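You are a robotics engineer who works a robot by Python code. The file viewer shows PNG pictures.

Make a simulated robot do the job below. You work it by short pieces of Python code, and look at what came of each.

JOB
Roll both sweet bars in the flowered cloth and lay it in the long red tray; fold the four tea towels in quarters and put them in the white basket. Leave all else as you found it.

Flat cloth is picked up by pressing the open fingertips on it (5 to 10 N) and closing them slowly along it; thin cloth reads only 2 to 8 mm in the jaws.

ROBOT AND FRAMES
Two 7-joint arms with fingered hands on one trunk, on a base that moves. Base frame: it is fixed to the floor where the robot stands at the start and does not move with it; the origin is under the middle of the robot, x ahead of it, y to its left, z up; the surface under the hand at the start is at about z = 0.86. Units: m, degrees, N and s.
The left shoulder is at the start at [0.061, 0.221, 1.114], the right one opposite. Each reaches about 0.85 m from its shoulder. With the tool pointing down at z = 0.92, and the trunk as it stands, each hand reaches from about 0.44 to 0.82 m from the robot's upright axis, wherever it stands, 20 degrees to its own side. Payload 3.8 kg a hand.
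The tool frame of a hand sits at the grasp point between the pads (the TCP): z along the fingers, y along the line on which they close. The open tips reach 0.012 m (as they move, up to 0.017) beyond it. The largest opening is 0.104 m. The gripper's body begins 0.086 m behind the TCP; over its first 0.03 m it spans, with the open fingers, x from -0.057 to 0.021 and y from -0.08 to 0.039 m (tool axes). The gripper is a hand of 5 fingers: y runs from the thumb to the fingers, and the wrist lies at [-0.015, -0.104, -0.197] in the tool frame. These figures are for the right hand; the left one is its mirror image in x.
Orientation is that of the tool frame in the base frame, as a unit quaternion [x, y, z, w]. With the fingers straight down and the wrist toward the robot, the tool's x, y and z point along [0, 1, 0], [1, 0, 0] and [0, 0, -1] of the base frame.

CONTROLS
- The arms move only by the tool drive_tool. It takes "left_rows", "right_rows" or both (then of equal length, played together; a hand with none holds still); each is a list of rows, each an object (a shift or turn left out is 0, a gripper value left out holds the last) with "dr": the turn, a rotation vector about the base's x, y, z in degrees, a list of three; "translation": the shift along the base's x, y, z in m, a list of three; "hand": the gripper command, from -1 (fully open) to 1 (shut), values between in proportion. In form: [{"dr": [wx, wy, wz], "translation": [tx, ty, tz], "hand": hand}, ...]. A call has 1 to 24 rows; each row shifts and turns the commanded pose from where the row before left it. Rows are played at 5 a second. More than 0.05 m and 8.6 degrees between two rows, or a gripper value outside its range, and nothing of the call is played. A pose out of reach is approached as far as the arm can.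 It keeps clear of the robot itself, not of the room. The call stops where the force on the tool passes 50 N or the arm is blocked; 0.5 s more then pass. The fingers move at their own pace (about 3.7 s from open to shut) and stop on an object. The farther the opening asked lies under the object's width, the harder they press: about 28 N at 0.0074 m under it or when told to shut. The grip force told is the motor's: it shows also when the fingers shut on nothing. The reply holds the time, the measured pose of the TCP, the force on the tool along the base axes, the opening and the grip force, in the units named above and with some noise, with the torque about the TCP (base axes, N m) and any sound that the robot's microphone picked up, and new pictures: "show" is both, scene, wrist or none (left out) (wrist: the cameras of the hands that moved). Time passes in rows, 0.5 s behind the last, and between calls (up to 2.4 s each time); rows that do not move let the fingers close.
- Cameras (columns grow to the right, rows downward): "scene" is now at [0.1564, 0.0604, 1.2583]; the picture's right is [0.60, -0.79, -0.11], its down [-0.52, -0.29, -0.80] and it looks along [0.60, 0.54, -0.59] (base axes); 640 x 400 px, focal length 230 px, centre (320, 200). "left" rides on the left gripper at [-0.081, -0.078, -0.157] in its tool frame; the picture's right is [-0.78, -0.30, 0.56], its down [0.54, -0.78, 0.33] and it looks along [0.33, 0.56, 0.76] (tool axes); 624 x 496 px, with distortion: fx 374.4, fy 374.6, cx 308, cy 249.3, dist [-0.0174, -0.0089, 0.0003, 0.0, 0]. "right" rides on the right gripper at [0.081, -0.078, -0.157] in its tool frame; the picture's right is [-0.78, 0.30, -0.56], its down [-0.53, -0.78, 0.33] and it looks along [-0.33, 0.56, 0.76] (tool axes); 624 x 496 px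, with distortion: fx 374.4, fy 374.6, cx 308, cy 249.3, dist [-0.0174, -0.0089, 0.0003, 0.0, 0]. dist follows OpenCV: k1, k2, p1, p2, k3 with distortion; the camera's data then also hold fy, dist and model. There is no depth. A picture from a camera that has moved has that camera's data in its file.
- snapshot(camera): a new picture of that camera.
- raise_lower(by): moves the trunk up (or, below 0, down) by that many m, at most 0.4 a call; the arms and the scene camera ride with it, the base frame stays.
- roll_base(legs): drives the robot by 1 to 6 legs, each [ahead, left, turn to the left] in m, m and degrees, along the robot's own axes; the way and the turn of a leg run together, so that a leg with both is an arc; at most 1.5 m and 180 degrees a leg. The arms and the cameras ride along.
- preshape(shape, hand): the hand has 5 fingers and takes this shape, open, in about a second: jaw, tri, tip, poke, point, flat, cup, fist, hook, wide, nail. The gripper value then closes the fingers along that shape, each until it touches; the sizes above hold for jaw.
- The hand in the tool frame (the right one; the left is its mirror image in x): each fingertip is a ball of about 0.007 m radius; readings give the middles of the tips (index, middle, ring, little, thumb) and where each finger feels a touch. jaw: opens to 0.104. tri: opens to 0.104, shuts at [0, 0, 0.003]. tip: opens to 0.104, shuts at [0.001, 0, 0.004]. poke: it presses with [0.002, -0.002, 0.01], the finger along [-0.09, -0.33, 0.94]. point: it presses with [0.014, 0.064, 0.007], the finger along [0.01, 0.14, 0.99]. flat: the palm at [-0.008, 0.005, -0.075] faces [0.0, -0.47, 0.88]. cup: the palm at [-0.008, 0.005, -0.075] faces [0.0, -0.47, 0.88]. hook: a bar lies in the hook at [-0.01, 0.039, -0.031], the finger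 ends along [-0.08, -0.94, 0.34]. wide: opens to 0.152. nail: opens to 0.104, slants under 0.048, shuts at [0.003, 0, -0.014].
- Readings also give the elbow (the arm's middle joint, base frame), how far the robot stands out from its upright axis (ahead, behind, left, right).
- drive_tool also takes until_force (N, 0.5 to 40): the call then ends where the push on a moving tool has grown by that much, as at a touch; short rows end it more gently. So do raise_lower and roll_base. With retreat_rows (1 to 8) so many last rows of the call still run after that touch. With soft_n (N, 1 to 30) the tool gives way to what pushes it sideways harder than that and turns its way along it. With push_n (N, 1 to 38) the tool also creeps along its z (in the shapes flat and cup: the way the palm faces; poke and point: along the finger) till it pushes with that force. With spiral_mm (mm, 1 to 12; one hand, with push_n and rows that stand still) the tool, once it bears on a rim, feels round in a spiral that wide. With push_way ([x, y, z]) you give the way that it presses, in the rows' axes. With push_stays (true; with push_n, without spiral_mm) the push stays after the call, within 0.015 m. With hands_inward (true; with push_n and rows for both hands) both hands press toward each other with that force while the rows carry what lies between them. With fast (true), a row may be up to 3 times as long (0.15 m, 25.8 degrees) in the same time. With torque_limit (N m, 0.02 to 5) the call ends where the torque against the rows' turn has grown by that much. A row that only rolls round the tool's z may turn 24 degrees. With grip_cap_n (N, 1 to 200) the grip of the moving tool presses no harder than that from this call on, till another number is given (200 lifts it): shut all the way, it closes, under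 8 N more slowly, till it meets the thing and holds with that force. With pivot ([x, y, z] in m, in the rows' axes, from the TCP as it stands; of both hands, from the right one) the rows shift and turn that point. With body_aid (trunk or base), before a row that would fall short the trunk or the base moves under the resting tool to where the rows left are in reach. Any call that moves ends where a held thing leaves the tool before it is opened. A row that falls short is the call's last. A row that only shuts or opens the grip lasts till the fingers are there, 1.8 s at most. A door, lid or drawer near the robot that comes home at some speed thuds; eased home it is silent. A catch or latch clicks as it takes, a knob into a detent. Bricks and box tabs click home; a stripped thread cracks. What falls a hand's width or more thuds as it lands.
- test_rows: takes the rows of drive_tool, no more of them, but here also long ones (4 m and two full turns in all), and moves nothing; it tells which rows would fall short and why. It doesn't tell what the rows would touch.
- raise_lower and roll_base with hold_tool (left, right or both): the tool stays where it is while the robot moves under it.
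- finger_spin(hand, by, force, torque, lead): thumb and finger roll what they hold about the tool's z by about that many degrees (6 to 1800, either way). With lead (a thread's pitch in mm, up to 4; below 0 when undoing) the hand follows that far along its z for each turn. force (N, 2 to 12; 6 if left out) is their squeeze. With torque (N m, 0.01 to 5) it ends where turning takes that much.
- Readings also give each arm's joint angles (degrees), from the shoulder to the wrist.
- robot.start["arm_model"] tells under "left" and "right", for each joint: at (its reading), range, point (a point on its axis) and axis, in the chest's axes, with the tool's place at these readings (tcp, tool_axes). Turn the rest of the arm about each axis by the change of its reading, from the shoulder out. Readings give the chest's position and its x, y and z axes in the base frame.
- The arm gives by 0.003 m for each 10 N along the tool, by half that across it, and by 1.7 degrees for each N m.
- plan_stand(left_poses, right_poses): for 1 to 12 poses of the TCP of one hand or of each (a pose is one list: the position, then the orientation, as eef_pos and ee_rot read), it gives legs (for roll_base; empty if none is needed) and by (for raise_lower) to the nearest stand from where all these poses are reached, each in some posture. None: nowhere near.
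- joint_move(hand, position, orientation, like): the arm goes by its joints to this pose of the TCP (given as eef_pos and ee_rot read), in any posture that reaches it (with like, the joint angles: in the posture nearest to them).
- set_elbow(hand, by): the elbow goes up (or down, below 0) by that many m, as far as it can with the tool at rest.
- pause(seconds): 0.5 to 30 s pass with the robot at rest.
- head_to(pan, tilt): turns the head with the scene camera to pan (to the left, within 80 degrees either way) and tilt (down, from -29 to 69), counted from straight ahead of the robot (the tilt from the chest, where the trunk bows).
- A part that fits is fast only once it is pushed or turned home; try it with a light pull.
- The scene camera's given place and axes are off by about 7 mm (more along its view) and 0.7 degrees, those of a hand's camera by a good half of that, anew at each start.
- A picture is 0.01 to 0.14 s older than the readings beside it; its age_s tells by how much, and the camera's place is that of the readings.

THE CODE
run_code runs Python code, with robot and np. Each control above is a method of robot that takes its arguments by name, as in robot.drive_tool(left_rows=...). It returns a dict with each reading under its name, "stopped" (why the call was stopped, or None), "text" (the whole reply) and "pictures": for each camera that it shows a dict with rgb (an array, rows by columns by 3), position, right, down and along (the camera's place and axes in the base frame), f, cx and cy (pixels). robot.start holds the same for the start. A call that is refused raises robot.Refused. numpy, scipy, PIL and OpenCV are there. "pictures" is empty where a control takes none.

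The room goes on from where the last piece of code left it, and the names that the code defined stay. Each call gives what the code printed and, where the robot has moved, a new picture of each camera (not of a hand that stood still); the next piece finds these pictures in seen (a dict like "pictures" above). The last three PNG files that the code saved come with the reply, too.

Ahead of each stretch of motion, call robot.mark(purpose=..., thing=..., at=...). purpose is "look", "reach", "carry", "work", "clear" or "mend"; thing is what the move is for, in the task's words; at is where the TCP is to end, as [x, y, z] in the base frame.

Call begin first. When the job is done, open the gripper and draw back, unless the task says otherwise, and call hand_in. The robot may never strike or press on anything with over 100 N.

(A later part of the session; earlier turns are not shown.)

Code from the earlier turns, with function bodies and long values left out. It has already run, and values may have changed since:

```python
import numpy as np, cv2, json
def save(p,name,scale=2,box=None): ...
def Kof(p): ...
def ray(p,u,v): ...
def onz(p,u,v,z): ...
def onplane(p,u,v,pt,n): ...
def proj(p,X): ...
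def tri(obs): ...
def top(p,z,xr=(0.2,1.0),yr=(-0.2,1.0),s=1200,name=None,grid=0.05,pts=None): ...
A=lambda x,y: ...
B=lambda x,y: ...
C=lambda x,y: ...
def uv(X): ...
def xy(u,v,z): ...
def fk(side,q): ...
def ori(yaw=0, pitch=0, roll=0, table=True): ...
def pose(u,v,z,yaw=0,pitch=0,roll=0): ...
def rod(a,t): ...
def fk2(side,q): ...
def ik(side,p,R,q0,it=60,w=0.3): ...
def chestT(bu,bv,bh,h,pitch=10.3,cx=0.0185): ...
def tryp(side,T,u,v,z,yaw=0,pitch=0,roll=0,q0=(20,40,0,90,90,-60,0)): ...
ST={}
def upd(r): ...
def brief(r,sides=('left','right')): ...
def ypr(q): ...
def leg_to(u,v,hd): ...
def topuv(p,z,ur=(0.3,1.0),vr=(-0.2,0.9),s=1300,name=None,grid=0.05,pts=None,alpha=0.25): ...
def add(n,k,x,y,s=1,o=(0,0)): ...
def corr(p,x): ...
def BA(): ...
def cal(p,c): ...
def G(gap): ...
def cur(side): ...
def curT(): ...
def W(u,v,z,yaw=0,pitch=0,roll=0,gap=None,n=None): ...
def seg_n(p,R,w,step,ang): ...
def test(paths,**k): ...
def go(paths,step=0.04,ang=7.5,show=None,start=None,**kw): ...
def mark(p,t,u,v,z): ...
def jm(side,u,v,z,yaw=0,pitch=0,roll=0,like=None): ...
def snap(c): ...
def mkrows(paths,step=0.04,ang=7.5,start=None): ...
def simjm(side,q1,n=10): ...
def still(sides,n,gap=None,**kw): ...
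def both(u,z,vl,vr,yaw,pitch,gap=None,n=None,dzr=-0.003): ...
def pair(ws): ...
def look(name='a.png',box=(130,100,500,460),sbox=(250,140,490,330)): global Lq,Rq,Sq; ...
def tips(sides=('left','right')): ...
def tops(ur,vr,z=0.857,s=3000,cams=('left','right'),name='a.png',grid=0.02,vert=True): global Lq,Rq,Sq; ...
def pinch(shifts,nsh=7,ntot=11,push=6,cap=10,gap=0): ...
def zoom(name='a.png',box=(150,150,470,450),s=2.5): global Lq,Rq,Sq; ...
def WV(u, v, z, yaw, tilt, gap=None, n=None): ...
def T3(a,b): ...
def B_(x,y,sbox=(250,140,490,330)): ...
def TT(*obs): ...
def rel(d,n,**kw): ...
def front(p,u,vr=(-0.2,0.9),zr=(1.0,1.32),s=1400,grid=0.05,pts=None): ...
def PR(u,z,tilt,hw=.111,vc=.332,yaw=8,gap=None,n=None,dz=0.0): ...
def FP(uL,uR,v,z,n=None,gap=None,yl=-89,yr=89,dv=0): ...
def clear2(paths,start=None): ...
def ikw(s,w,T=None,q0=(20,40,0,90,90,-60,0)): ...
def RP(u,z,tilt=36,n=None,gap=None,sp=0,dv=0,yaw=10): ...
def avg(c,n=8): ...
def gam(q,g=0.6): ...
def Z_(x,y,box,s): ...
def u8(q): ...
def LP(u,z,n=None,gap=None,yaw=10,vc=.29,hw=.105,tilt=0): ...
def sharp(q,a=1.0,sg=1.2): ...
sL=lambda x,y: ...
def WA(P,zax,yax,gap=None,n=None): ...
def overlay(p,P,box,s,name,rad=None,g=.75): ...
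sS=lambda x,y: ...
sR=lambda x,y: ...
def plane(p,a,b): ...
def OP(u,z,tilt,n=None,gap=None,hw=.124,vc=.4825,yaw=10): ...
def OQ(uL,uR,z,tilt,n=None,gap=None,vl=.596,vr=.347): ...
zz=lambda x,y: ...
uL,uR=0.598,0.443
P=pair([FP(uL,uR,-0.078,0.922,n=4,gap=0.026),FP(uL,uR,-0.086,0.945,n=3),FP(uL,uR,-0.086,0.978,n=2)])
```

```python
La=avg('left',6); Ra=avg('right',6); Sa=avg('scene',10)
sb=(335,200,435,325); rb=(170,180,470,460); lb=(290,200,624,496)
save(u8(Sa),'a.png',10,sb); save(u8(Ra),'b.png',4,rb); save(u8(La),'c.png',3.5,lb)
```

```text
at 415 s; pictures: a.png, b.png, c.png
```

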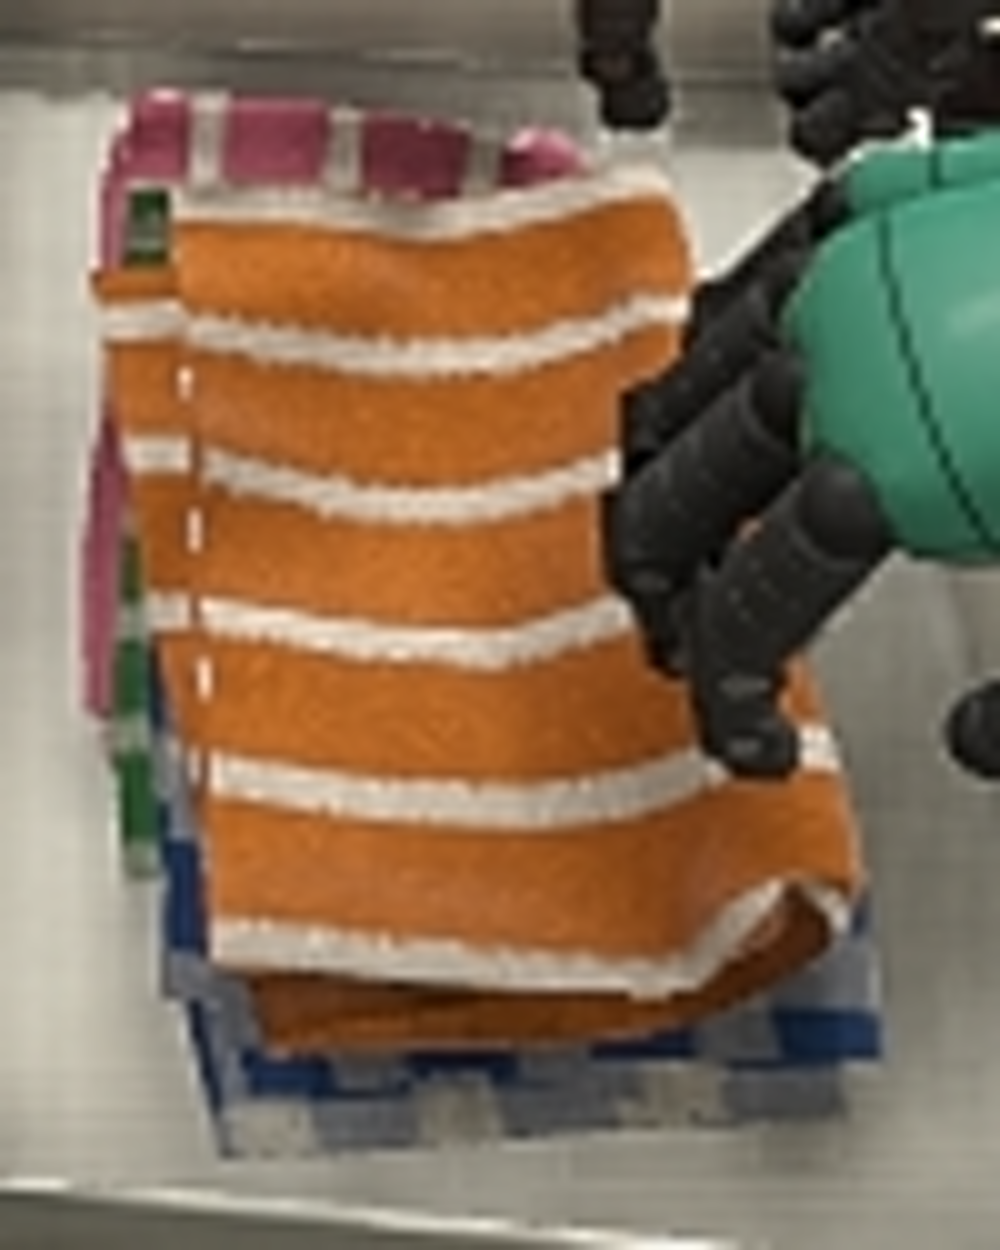

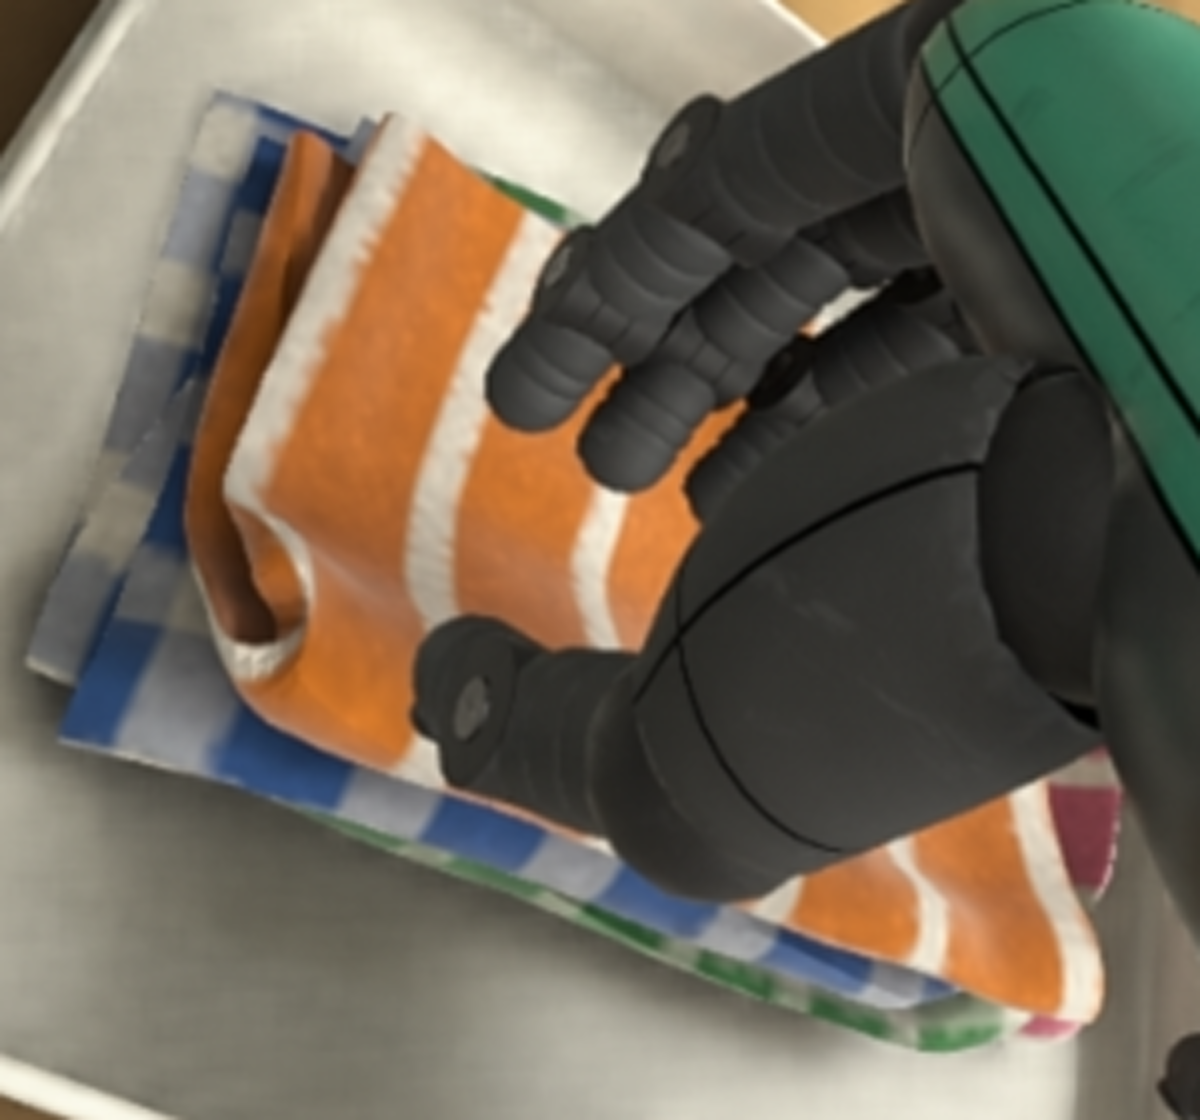

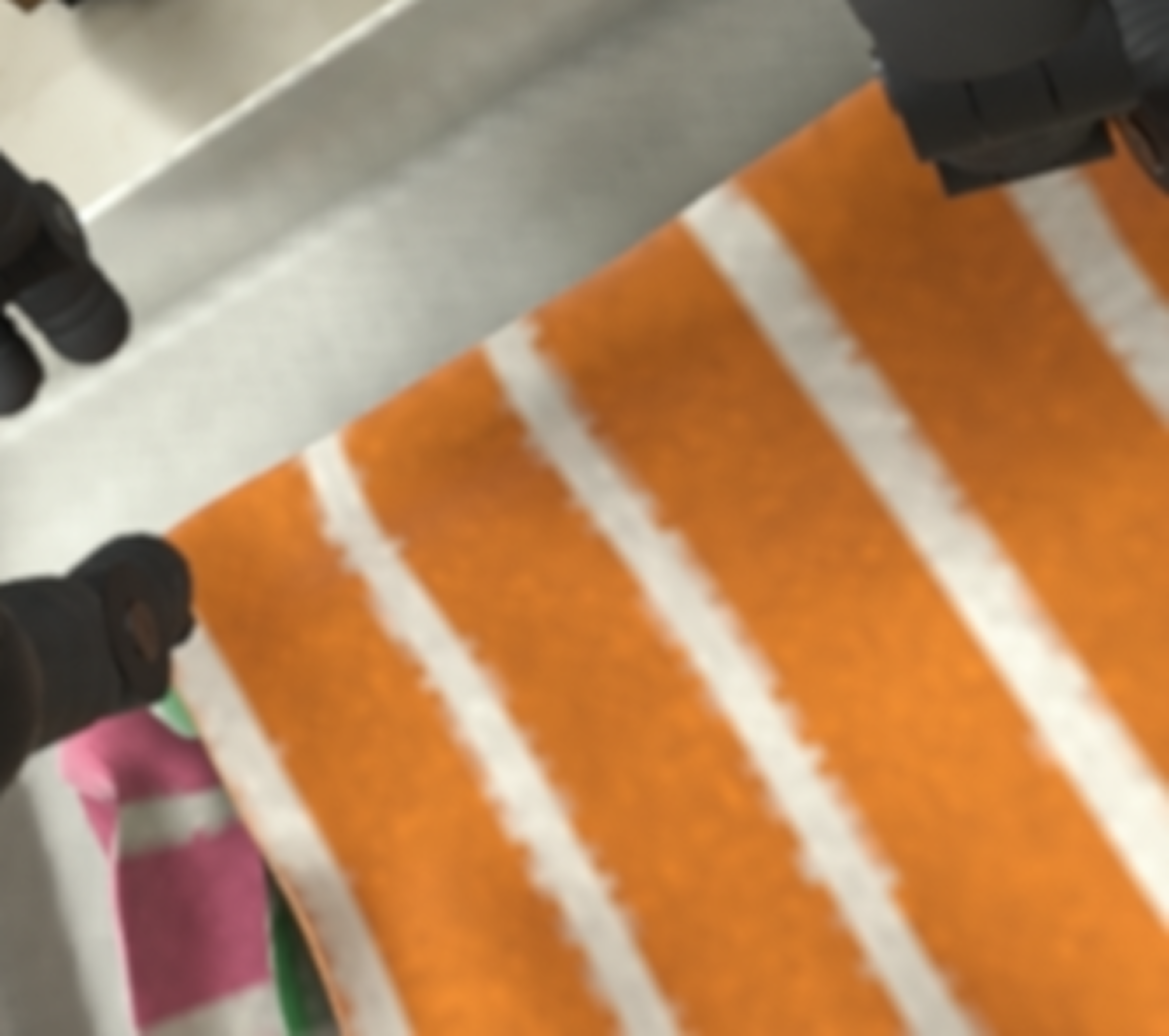

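```python
def ps(x,y): return (Sa,*Z_(x,y,sb,10))
def pr_(x,y): return (Ra,*Z_(x,y,rb,4))
def pl(x,y): return (La,*Z_(x,y,lb,3.5))
print('near-left top',TT(ps(212,965),pr_(388,115)))
print('near-left low',TT(ps(268,1050),pr_(297,133)))
print('far right',TT(ps(665,178),pr_(1097,1018)))
print('kink',TT(ps(680,992),pr_(225,485)))
print('bump',TT(ps(800,882),pr_(300,625)))
print('blue near-left',TT(ps(222,1153),pr_(218,93)))
print('stripe2 right end',TT(ps(688,308),pr_(928,975)),TT(ps(688,308),pl(322,445)))
for nm,p in (('far-left outer',(172,185)),('far-left inner',(95,272))):
    print(nm,np.round(uv(onz(*ps(*p),0.905)),3))
```

```text
near-left top (array([0.4254, 0.0267, 0.8843]), [0.0015, 0.0015])
near-left low (array([0.4116, 0.0145, 0.8775]), [0.0019, 0.0019])
far right (array([ 0.6282, -0.0872,  0.9188]), [0.0004, 0.0004])
kink (array([ 0.4256, -0.0669,  0.8921]), [0.0017, 0.0017])
bump (array([ 0.4422, -0.0888,  0.9101]), [0.0019, 0.0019])
blue near-left (array([0.3957, 0.0224, 0.8623]), [0.0022, 0.0022])
stripe2 right end (array([ 0.5955, -0.0909,  0.905 ]), [0.0008, 0.0008]) (array([ 0.5795, -0.0853,  0.9258]), [0.0016, 0.0016])
far-left outer [0.626 0.038 0.905]
far-left inner [0.594 0.057 0.905]
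at 415 s; pictures: none, as the robot has not moved
```

```python
P={'left':[W(0.585,-0.02,1.03,-80,gap=0.06,n=3),W(0.50,0.24,1.08,-35,gap=0.10,n=8)],
   'right':[W(0.435,-0.10,1.03,80,gap=0.06,n=3),W(0.42,-0.17,1.08,35,gap=0.10,n=8)]}
test(P); clear2(P)
print(uv(np.array(ST['right_elbow'])),uv(np.array(ST['left_elbow'])))
```

```text
11 rows: right hand would fall short: row 11 (row 11: joint 4 at its end (1 is at the shoulder); short by 0.011 m and 6.0 degrees; the last pose is in reach with the trunk moved by -0.1 m; with body_aid the robot looks for a place from which the rows are in reach)
left fingertips at the last pose, as now bent (base frame): [[0.458, 0.323, 1.076], [0.465, 0.338, 1.076], [0.473, 0.353, 1.08], [0.479, 0.366, 1.092], [0.423, 0.344, 1.077]]
right fingertips at the last pose, as now bent (base frame): [[0.455, -0.063, 1.077], [0.467, -0.075, 1.077], [0.48, -0.085, 1.081], [0.493, -0.094, 1.094], [0.431, -0.097, 1.078]]
clearance [0.068 0.077 0.081 0.093 0.115 0.145 0.181 0.22  0.261 0.303 0.323]
[ 0.2281 -0.4265  1.218 ] [0.4118 0.281  1.1669]
at 415 s; pictures: scene
```

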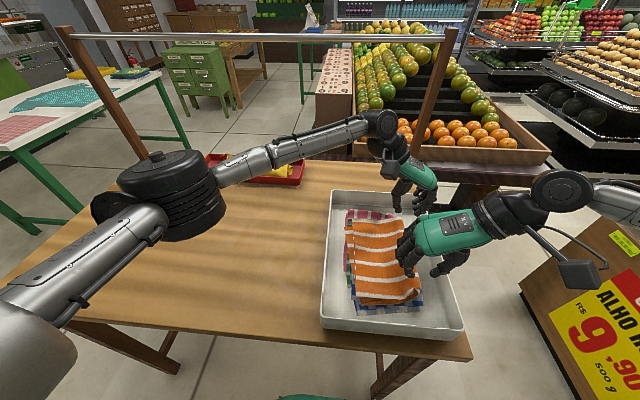

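```python
P={'left':[W(0.585,-0.02,1.03,-80,gap=0.06,n=3),W(0.49,0.36,1.07,-25,gap=0.10,n=11)],
   'right':[W(0.443,-0.10,1.03,82,gap=0.06,n=3),W(0.45,-0.23,1.07,30,gap=0.10,n=11)]}
r=test(P)
if 'every row is in reach' in r['text']:
    mark('clear','orange tea towel',0.45,-0.23,1.07)
    go(P)
    look(sbox=(170,130,490,350))
```

```text
14 rows: every row is in reach
left fingertips at the last pose, as now bent (base frame): [[0.426, 0.441, 1.065], [0.43, 0.458, 1.065], [0.435, 0.474, 1.069], [0.439, 0.487, 1.081], [0.388, 0.456, 1.066]]
right fingertips at the last pose, as now bent (base frame): [[0.498, -0.117, 1.066], [0.51, -0.129, 1.066], [0.521, -0.141, 1.07], [0.533, -0.151, 1.083], [0.472, -0.148, 1.067]]
t=418.1 stopped=None base=[0.094 0.069 0.2  ] chest=[0.086 0.069 1.225]
 l uvz=[0.4903 0.3597 1.0697] ypr=[-25.1   0.3   0. ] F=[ 0.2  0.6 -0.2] gap=0.0971 g=0.0 q=[ 85  97 -72 132  89 -59  12]
 r uvz=[ 0.4502 -0.2301  1.0697] ypr=[30.2  0.5  0.1] F=[ 0.1 -0.7  0.1] gap=0.0980 g=0.0 q=[102 106 -88 137  95 -61   1]
  # left joints allow a turn about the tool's z of: [190.0, -150.0]
  # right joints allow a turn about the tool's z of: [20.0, -190.0]
at 418 s; pictures: scene, right, left, a.png, b.png
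```

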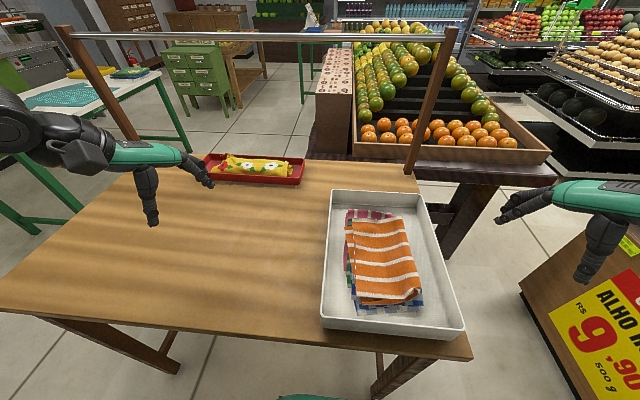

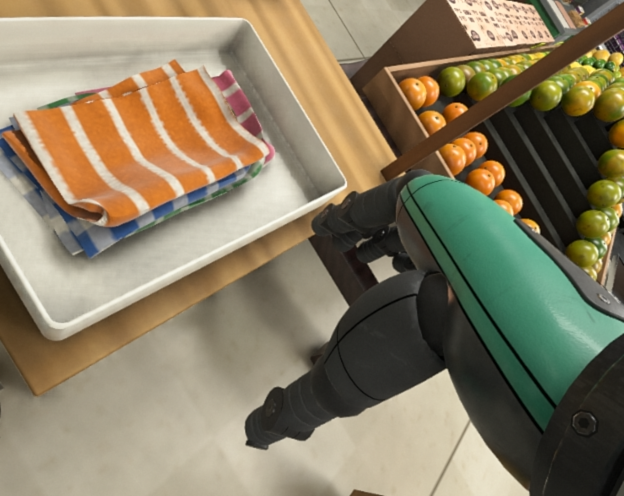

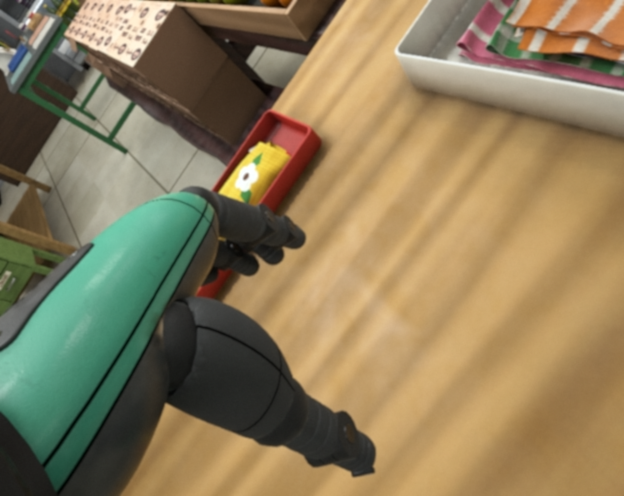

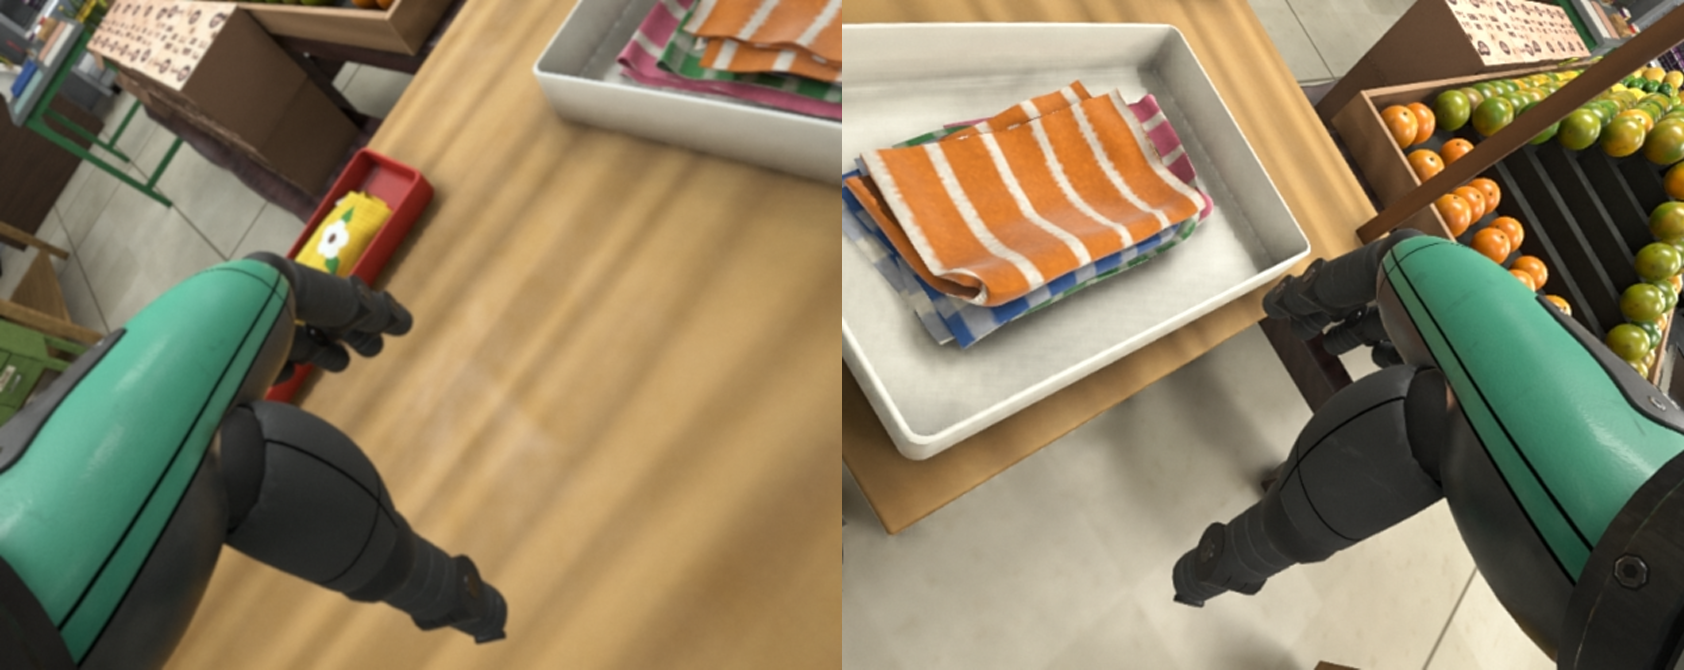

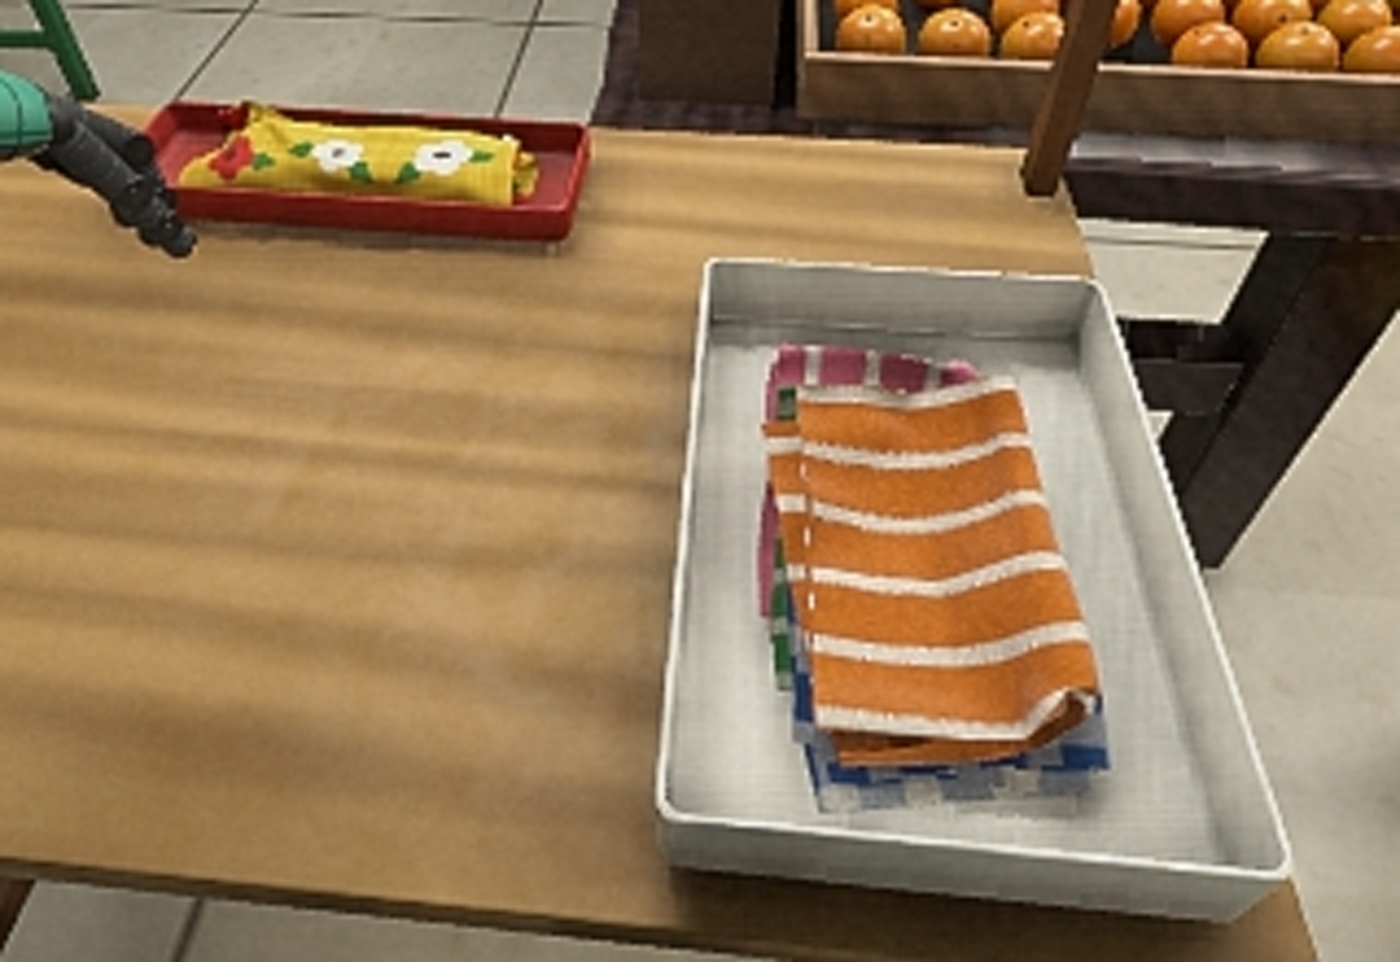

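```python
La=avg('left',6); Ra=avg('right',6); Sa=avg('scene',12)
save(u8(Sa),'a.png',11,(190,140,315,195))
save(u8(La),'b.png',6,(400,0,624,130))
save(u8(Ra),'c.png',4,(0,30,320,290))
```

```text
at 418 s; pictures: a.png, b.png, c.png
```

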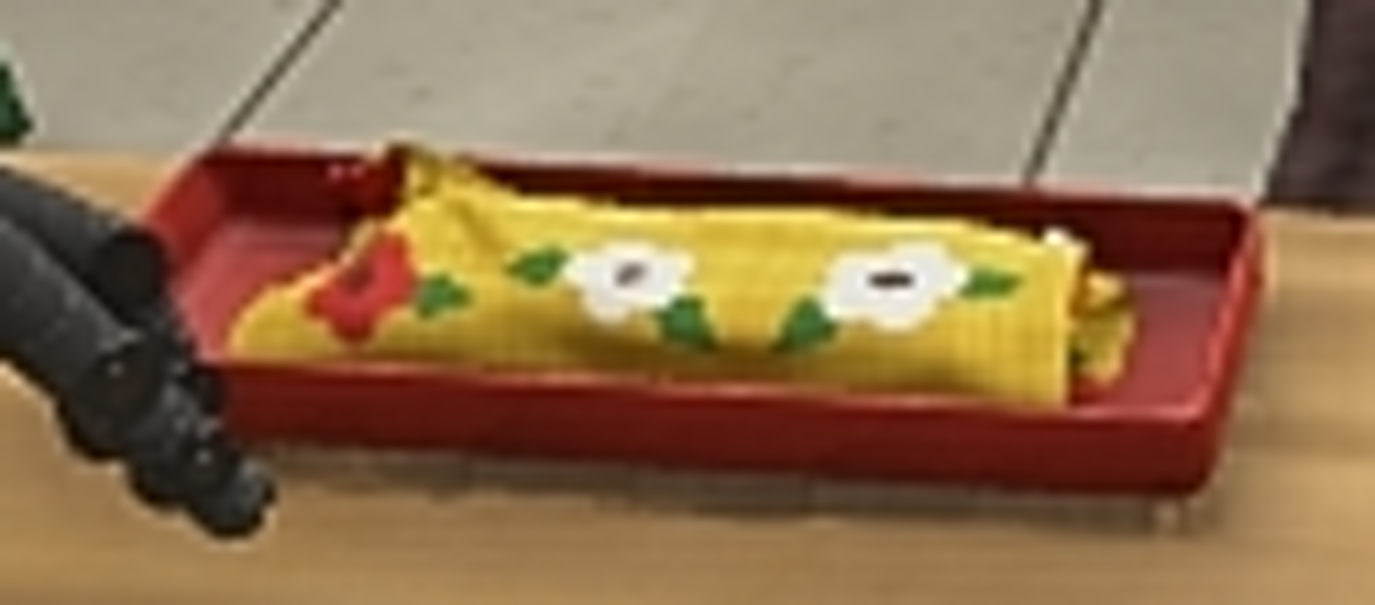

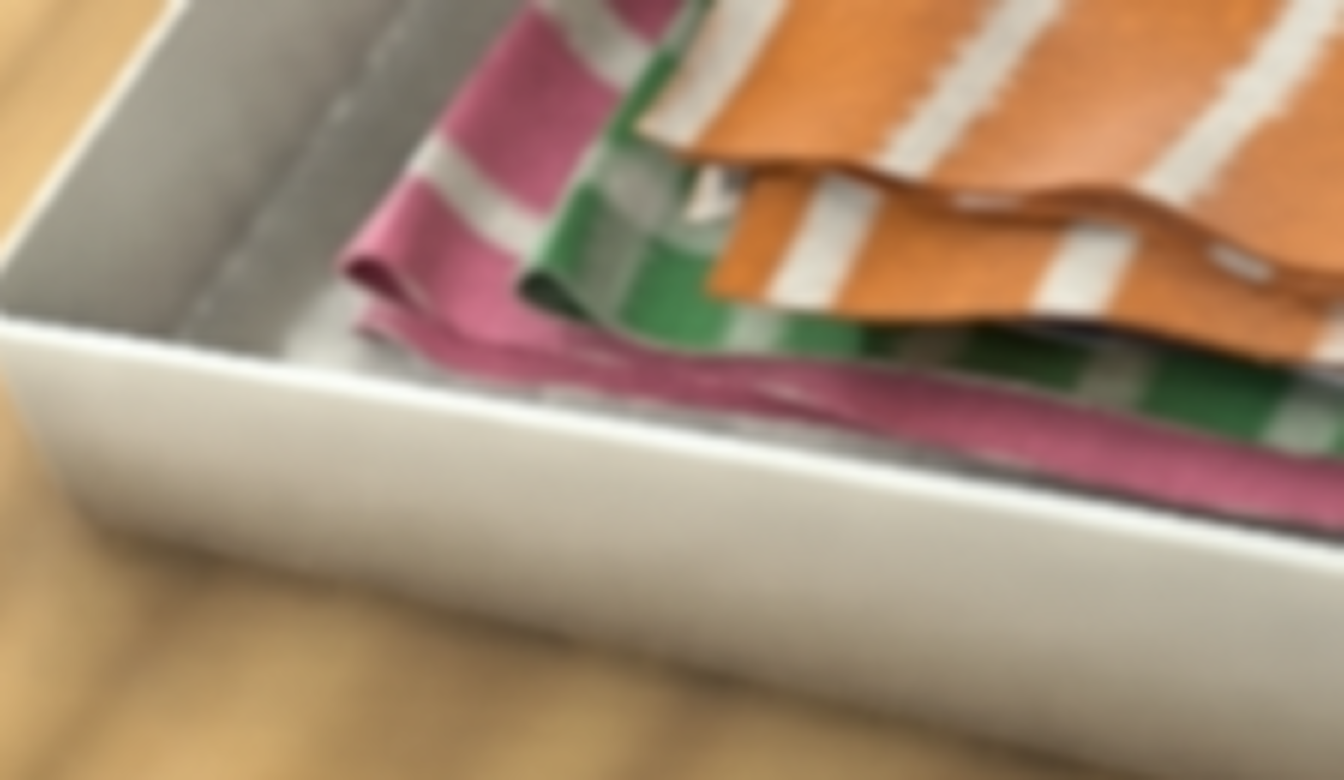

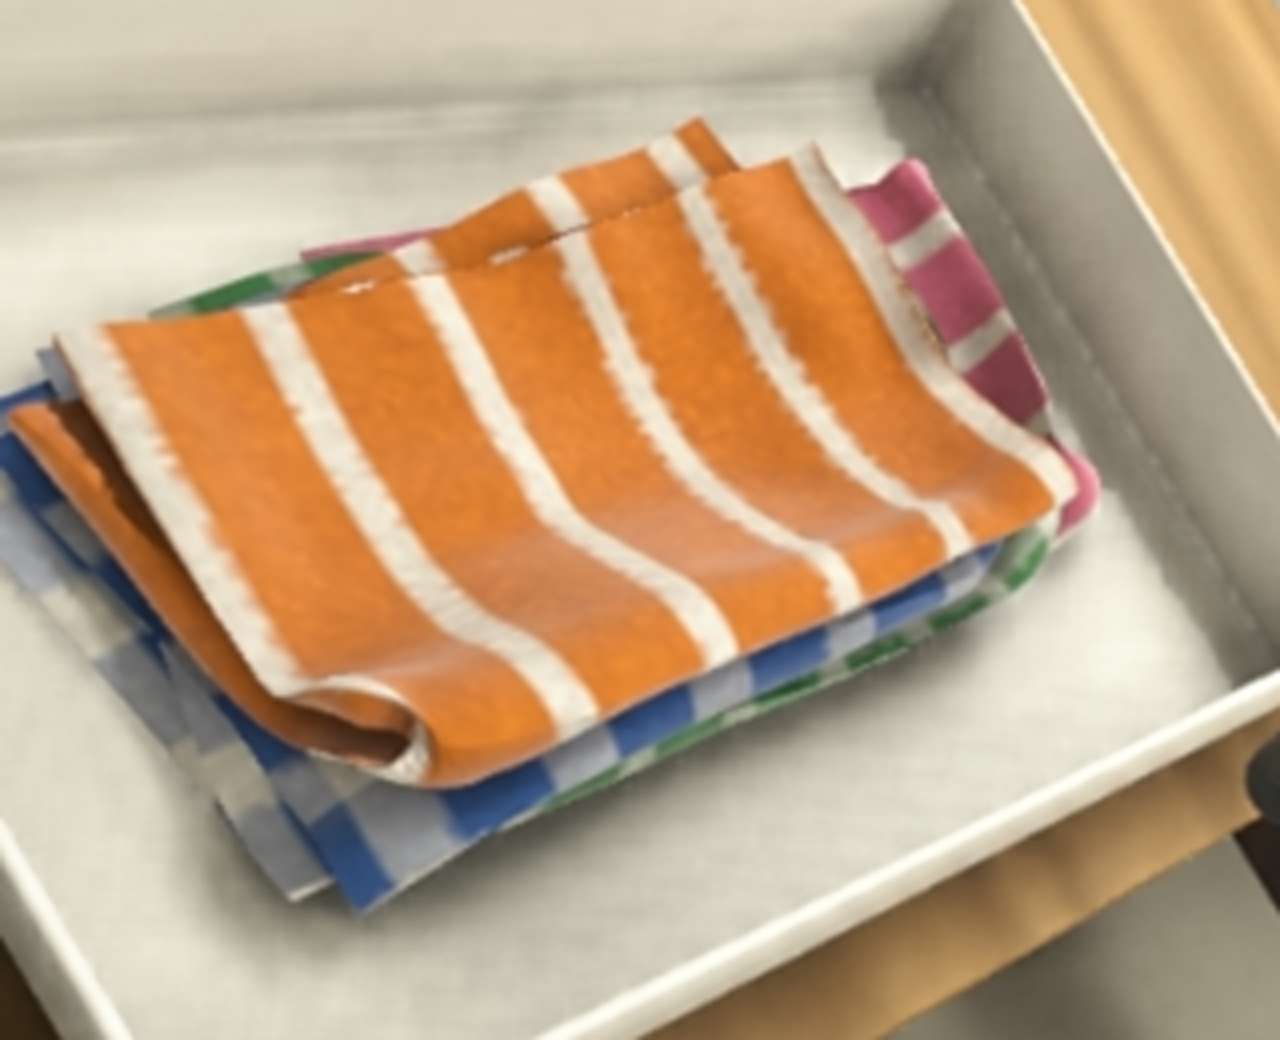

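```python
lb=(400,0,624,130); rb=(0,30,320,290)
a=TT((La,*Z_(710,295,lb,6)),(Ra,*Z_(698,118,rb,4))); b=TT((La,*Z_(637,128,lb,6)),(Ra,*Z_(815,142,rb,4)))
print(a,b,np.linalg.norm(a[0]-b[0]))
print([np.round(uv(onz(La,*Z_(688,220,lb,6),z)),3) for z in (0.885,0.89,0.9)])
```

```text
(array([0.5939, 0.057 , 0.9008]), [0.0001, 0.0001]) (array([0.6168, 0.0374, 0.9125]), [0.0005, 0.0005]) 0.03233357388226671
[array([0.617, 0.03 , 0.885]), array([0.613, 0.034, 0.89 ]), array([0.607, 0.043, 0.9  ])]
at 418 s; pictures: none, as the robot has not moved
```

Request:
hand_in()

```text
Handed in.
```

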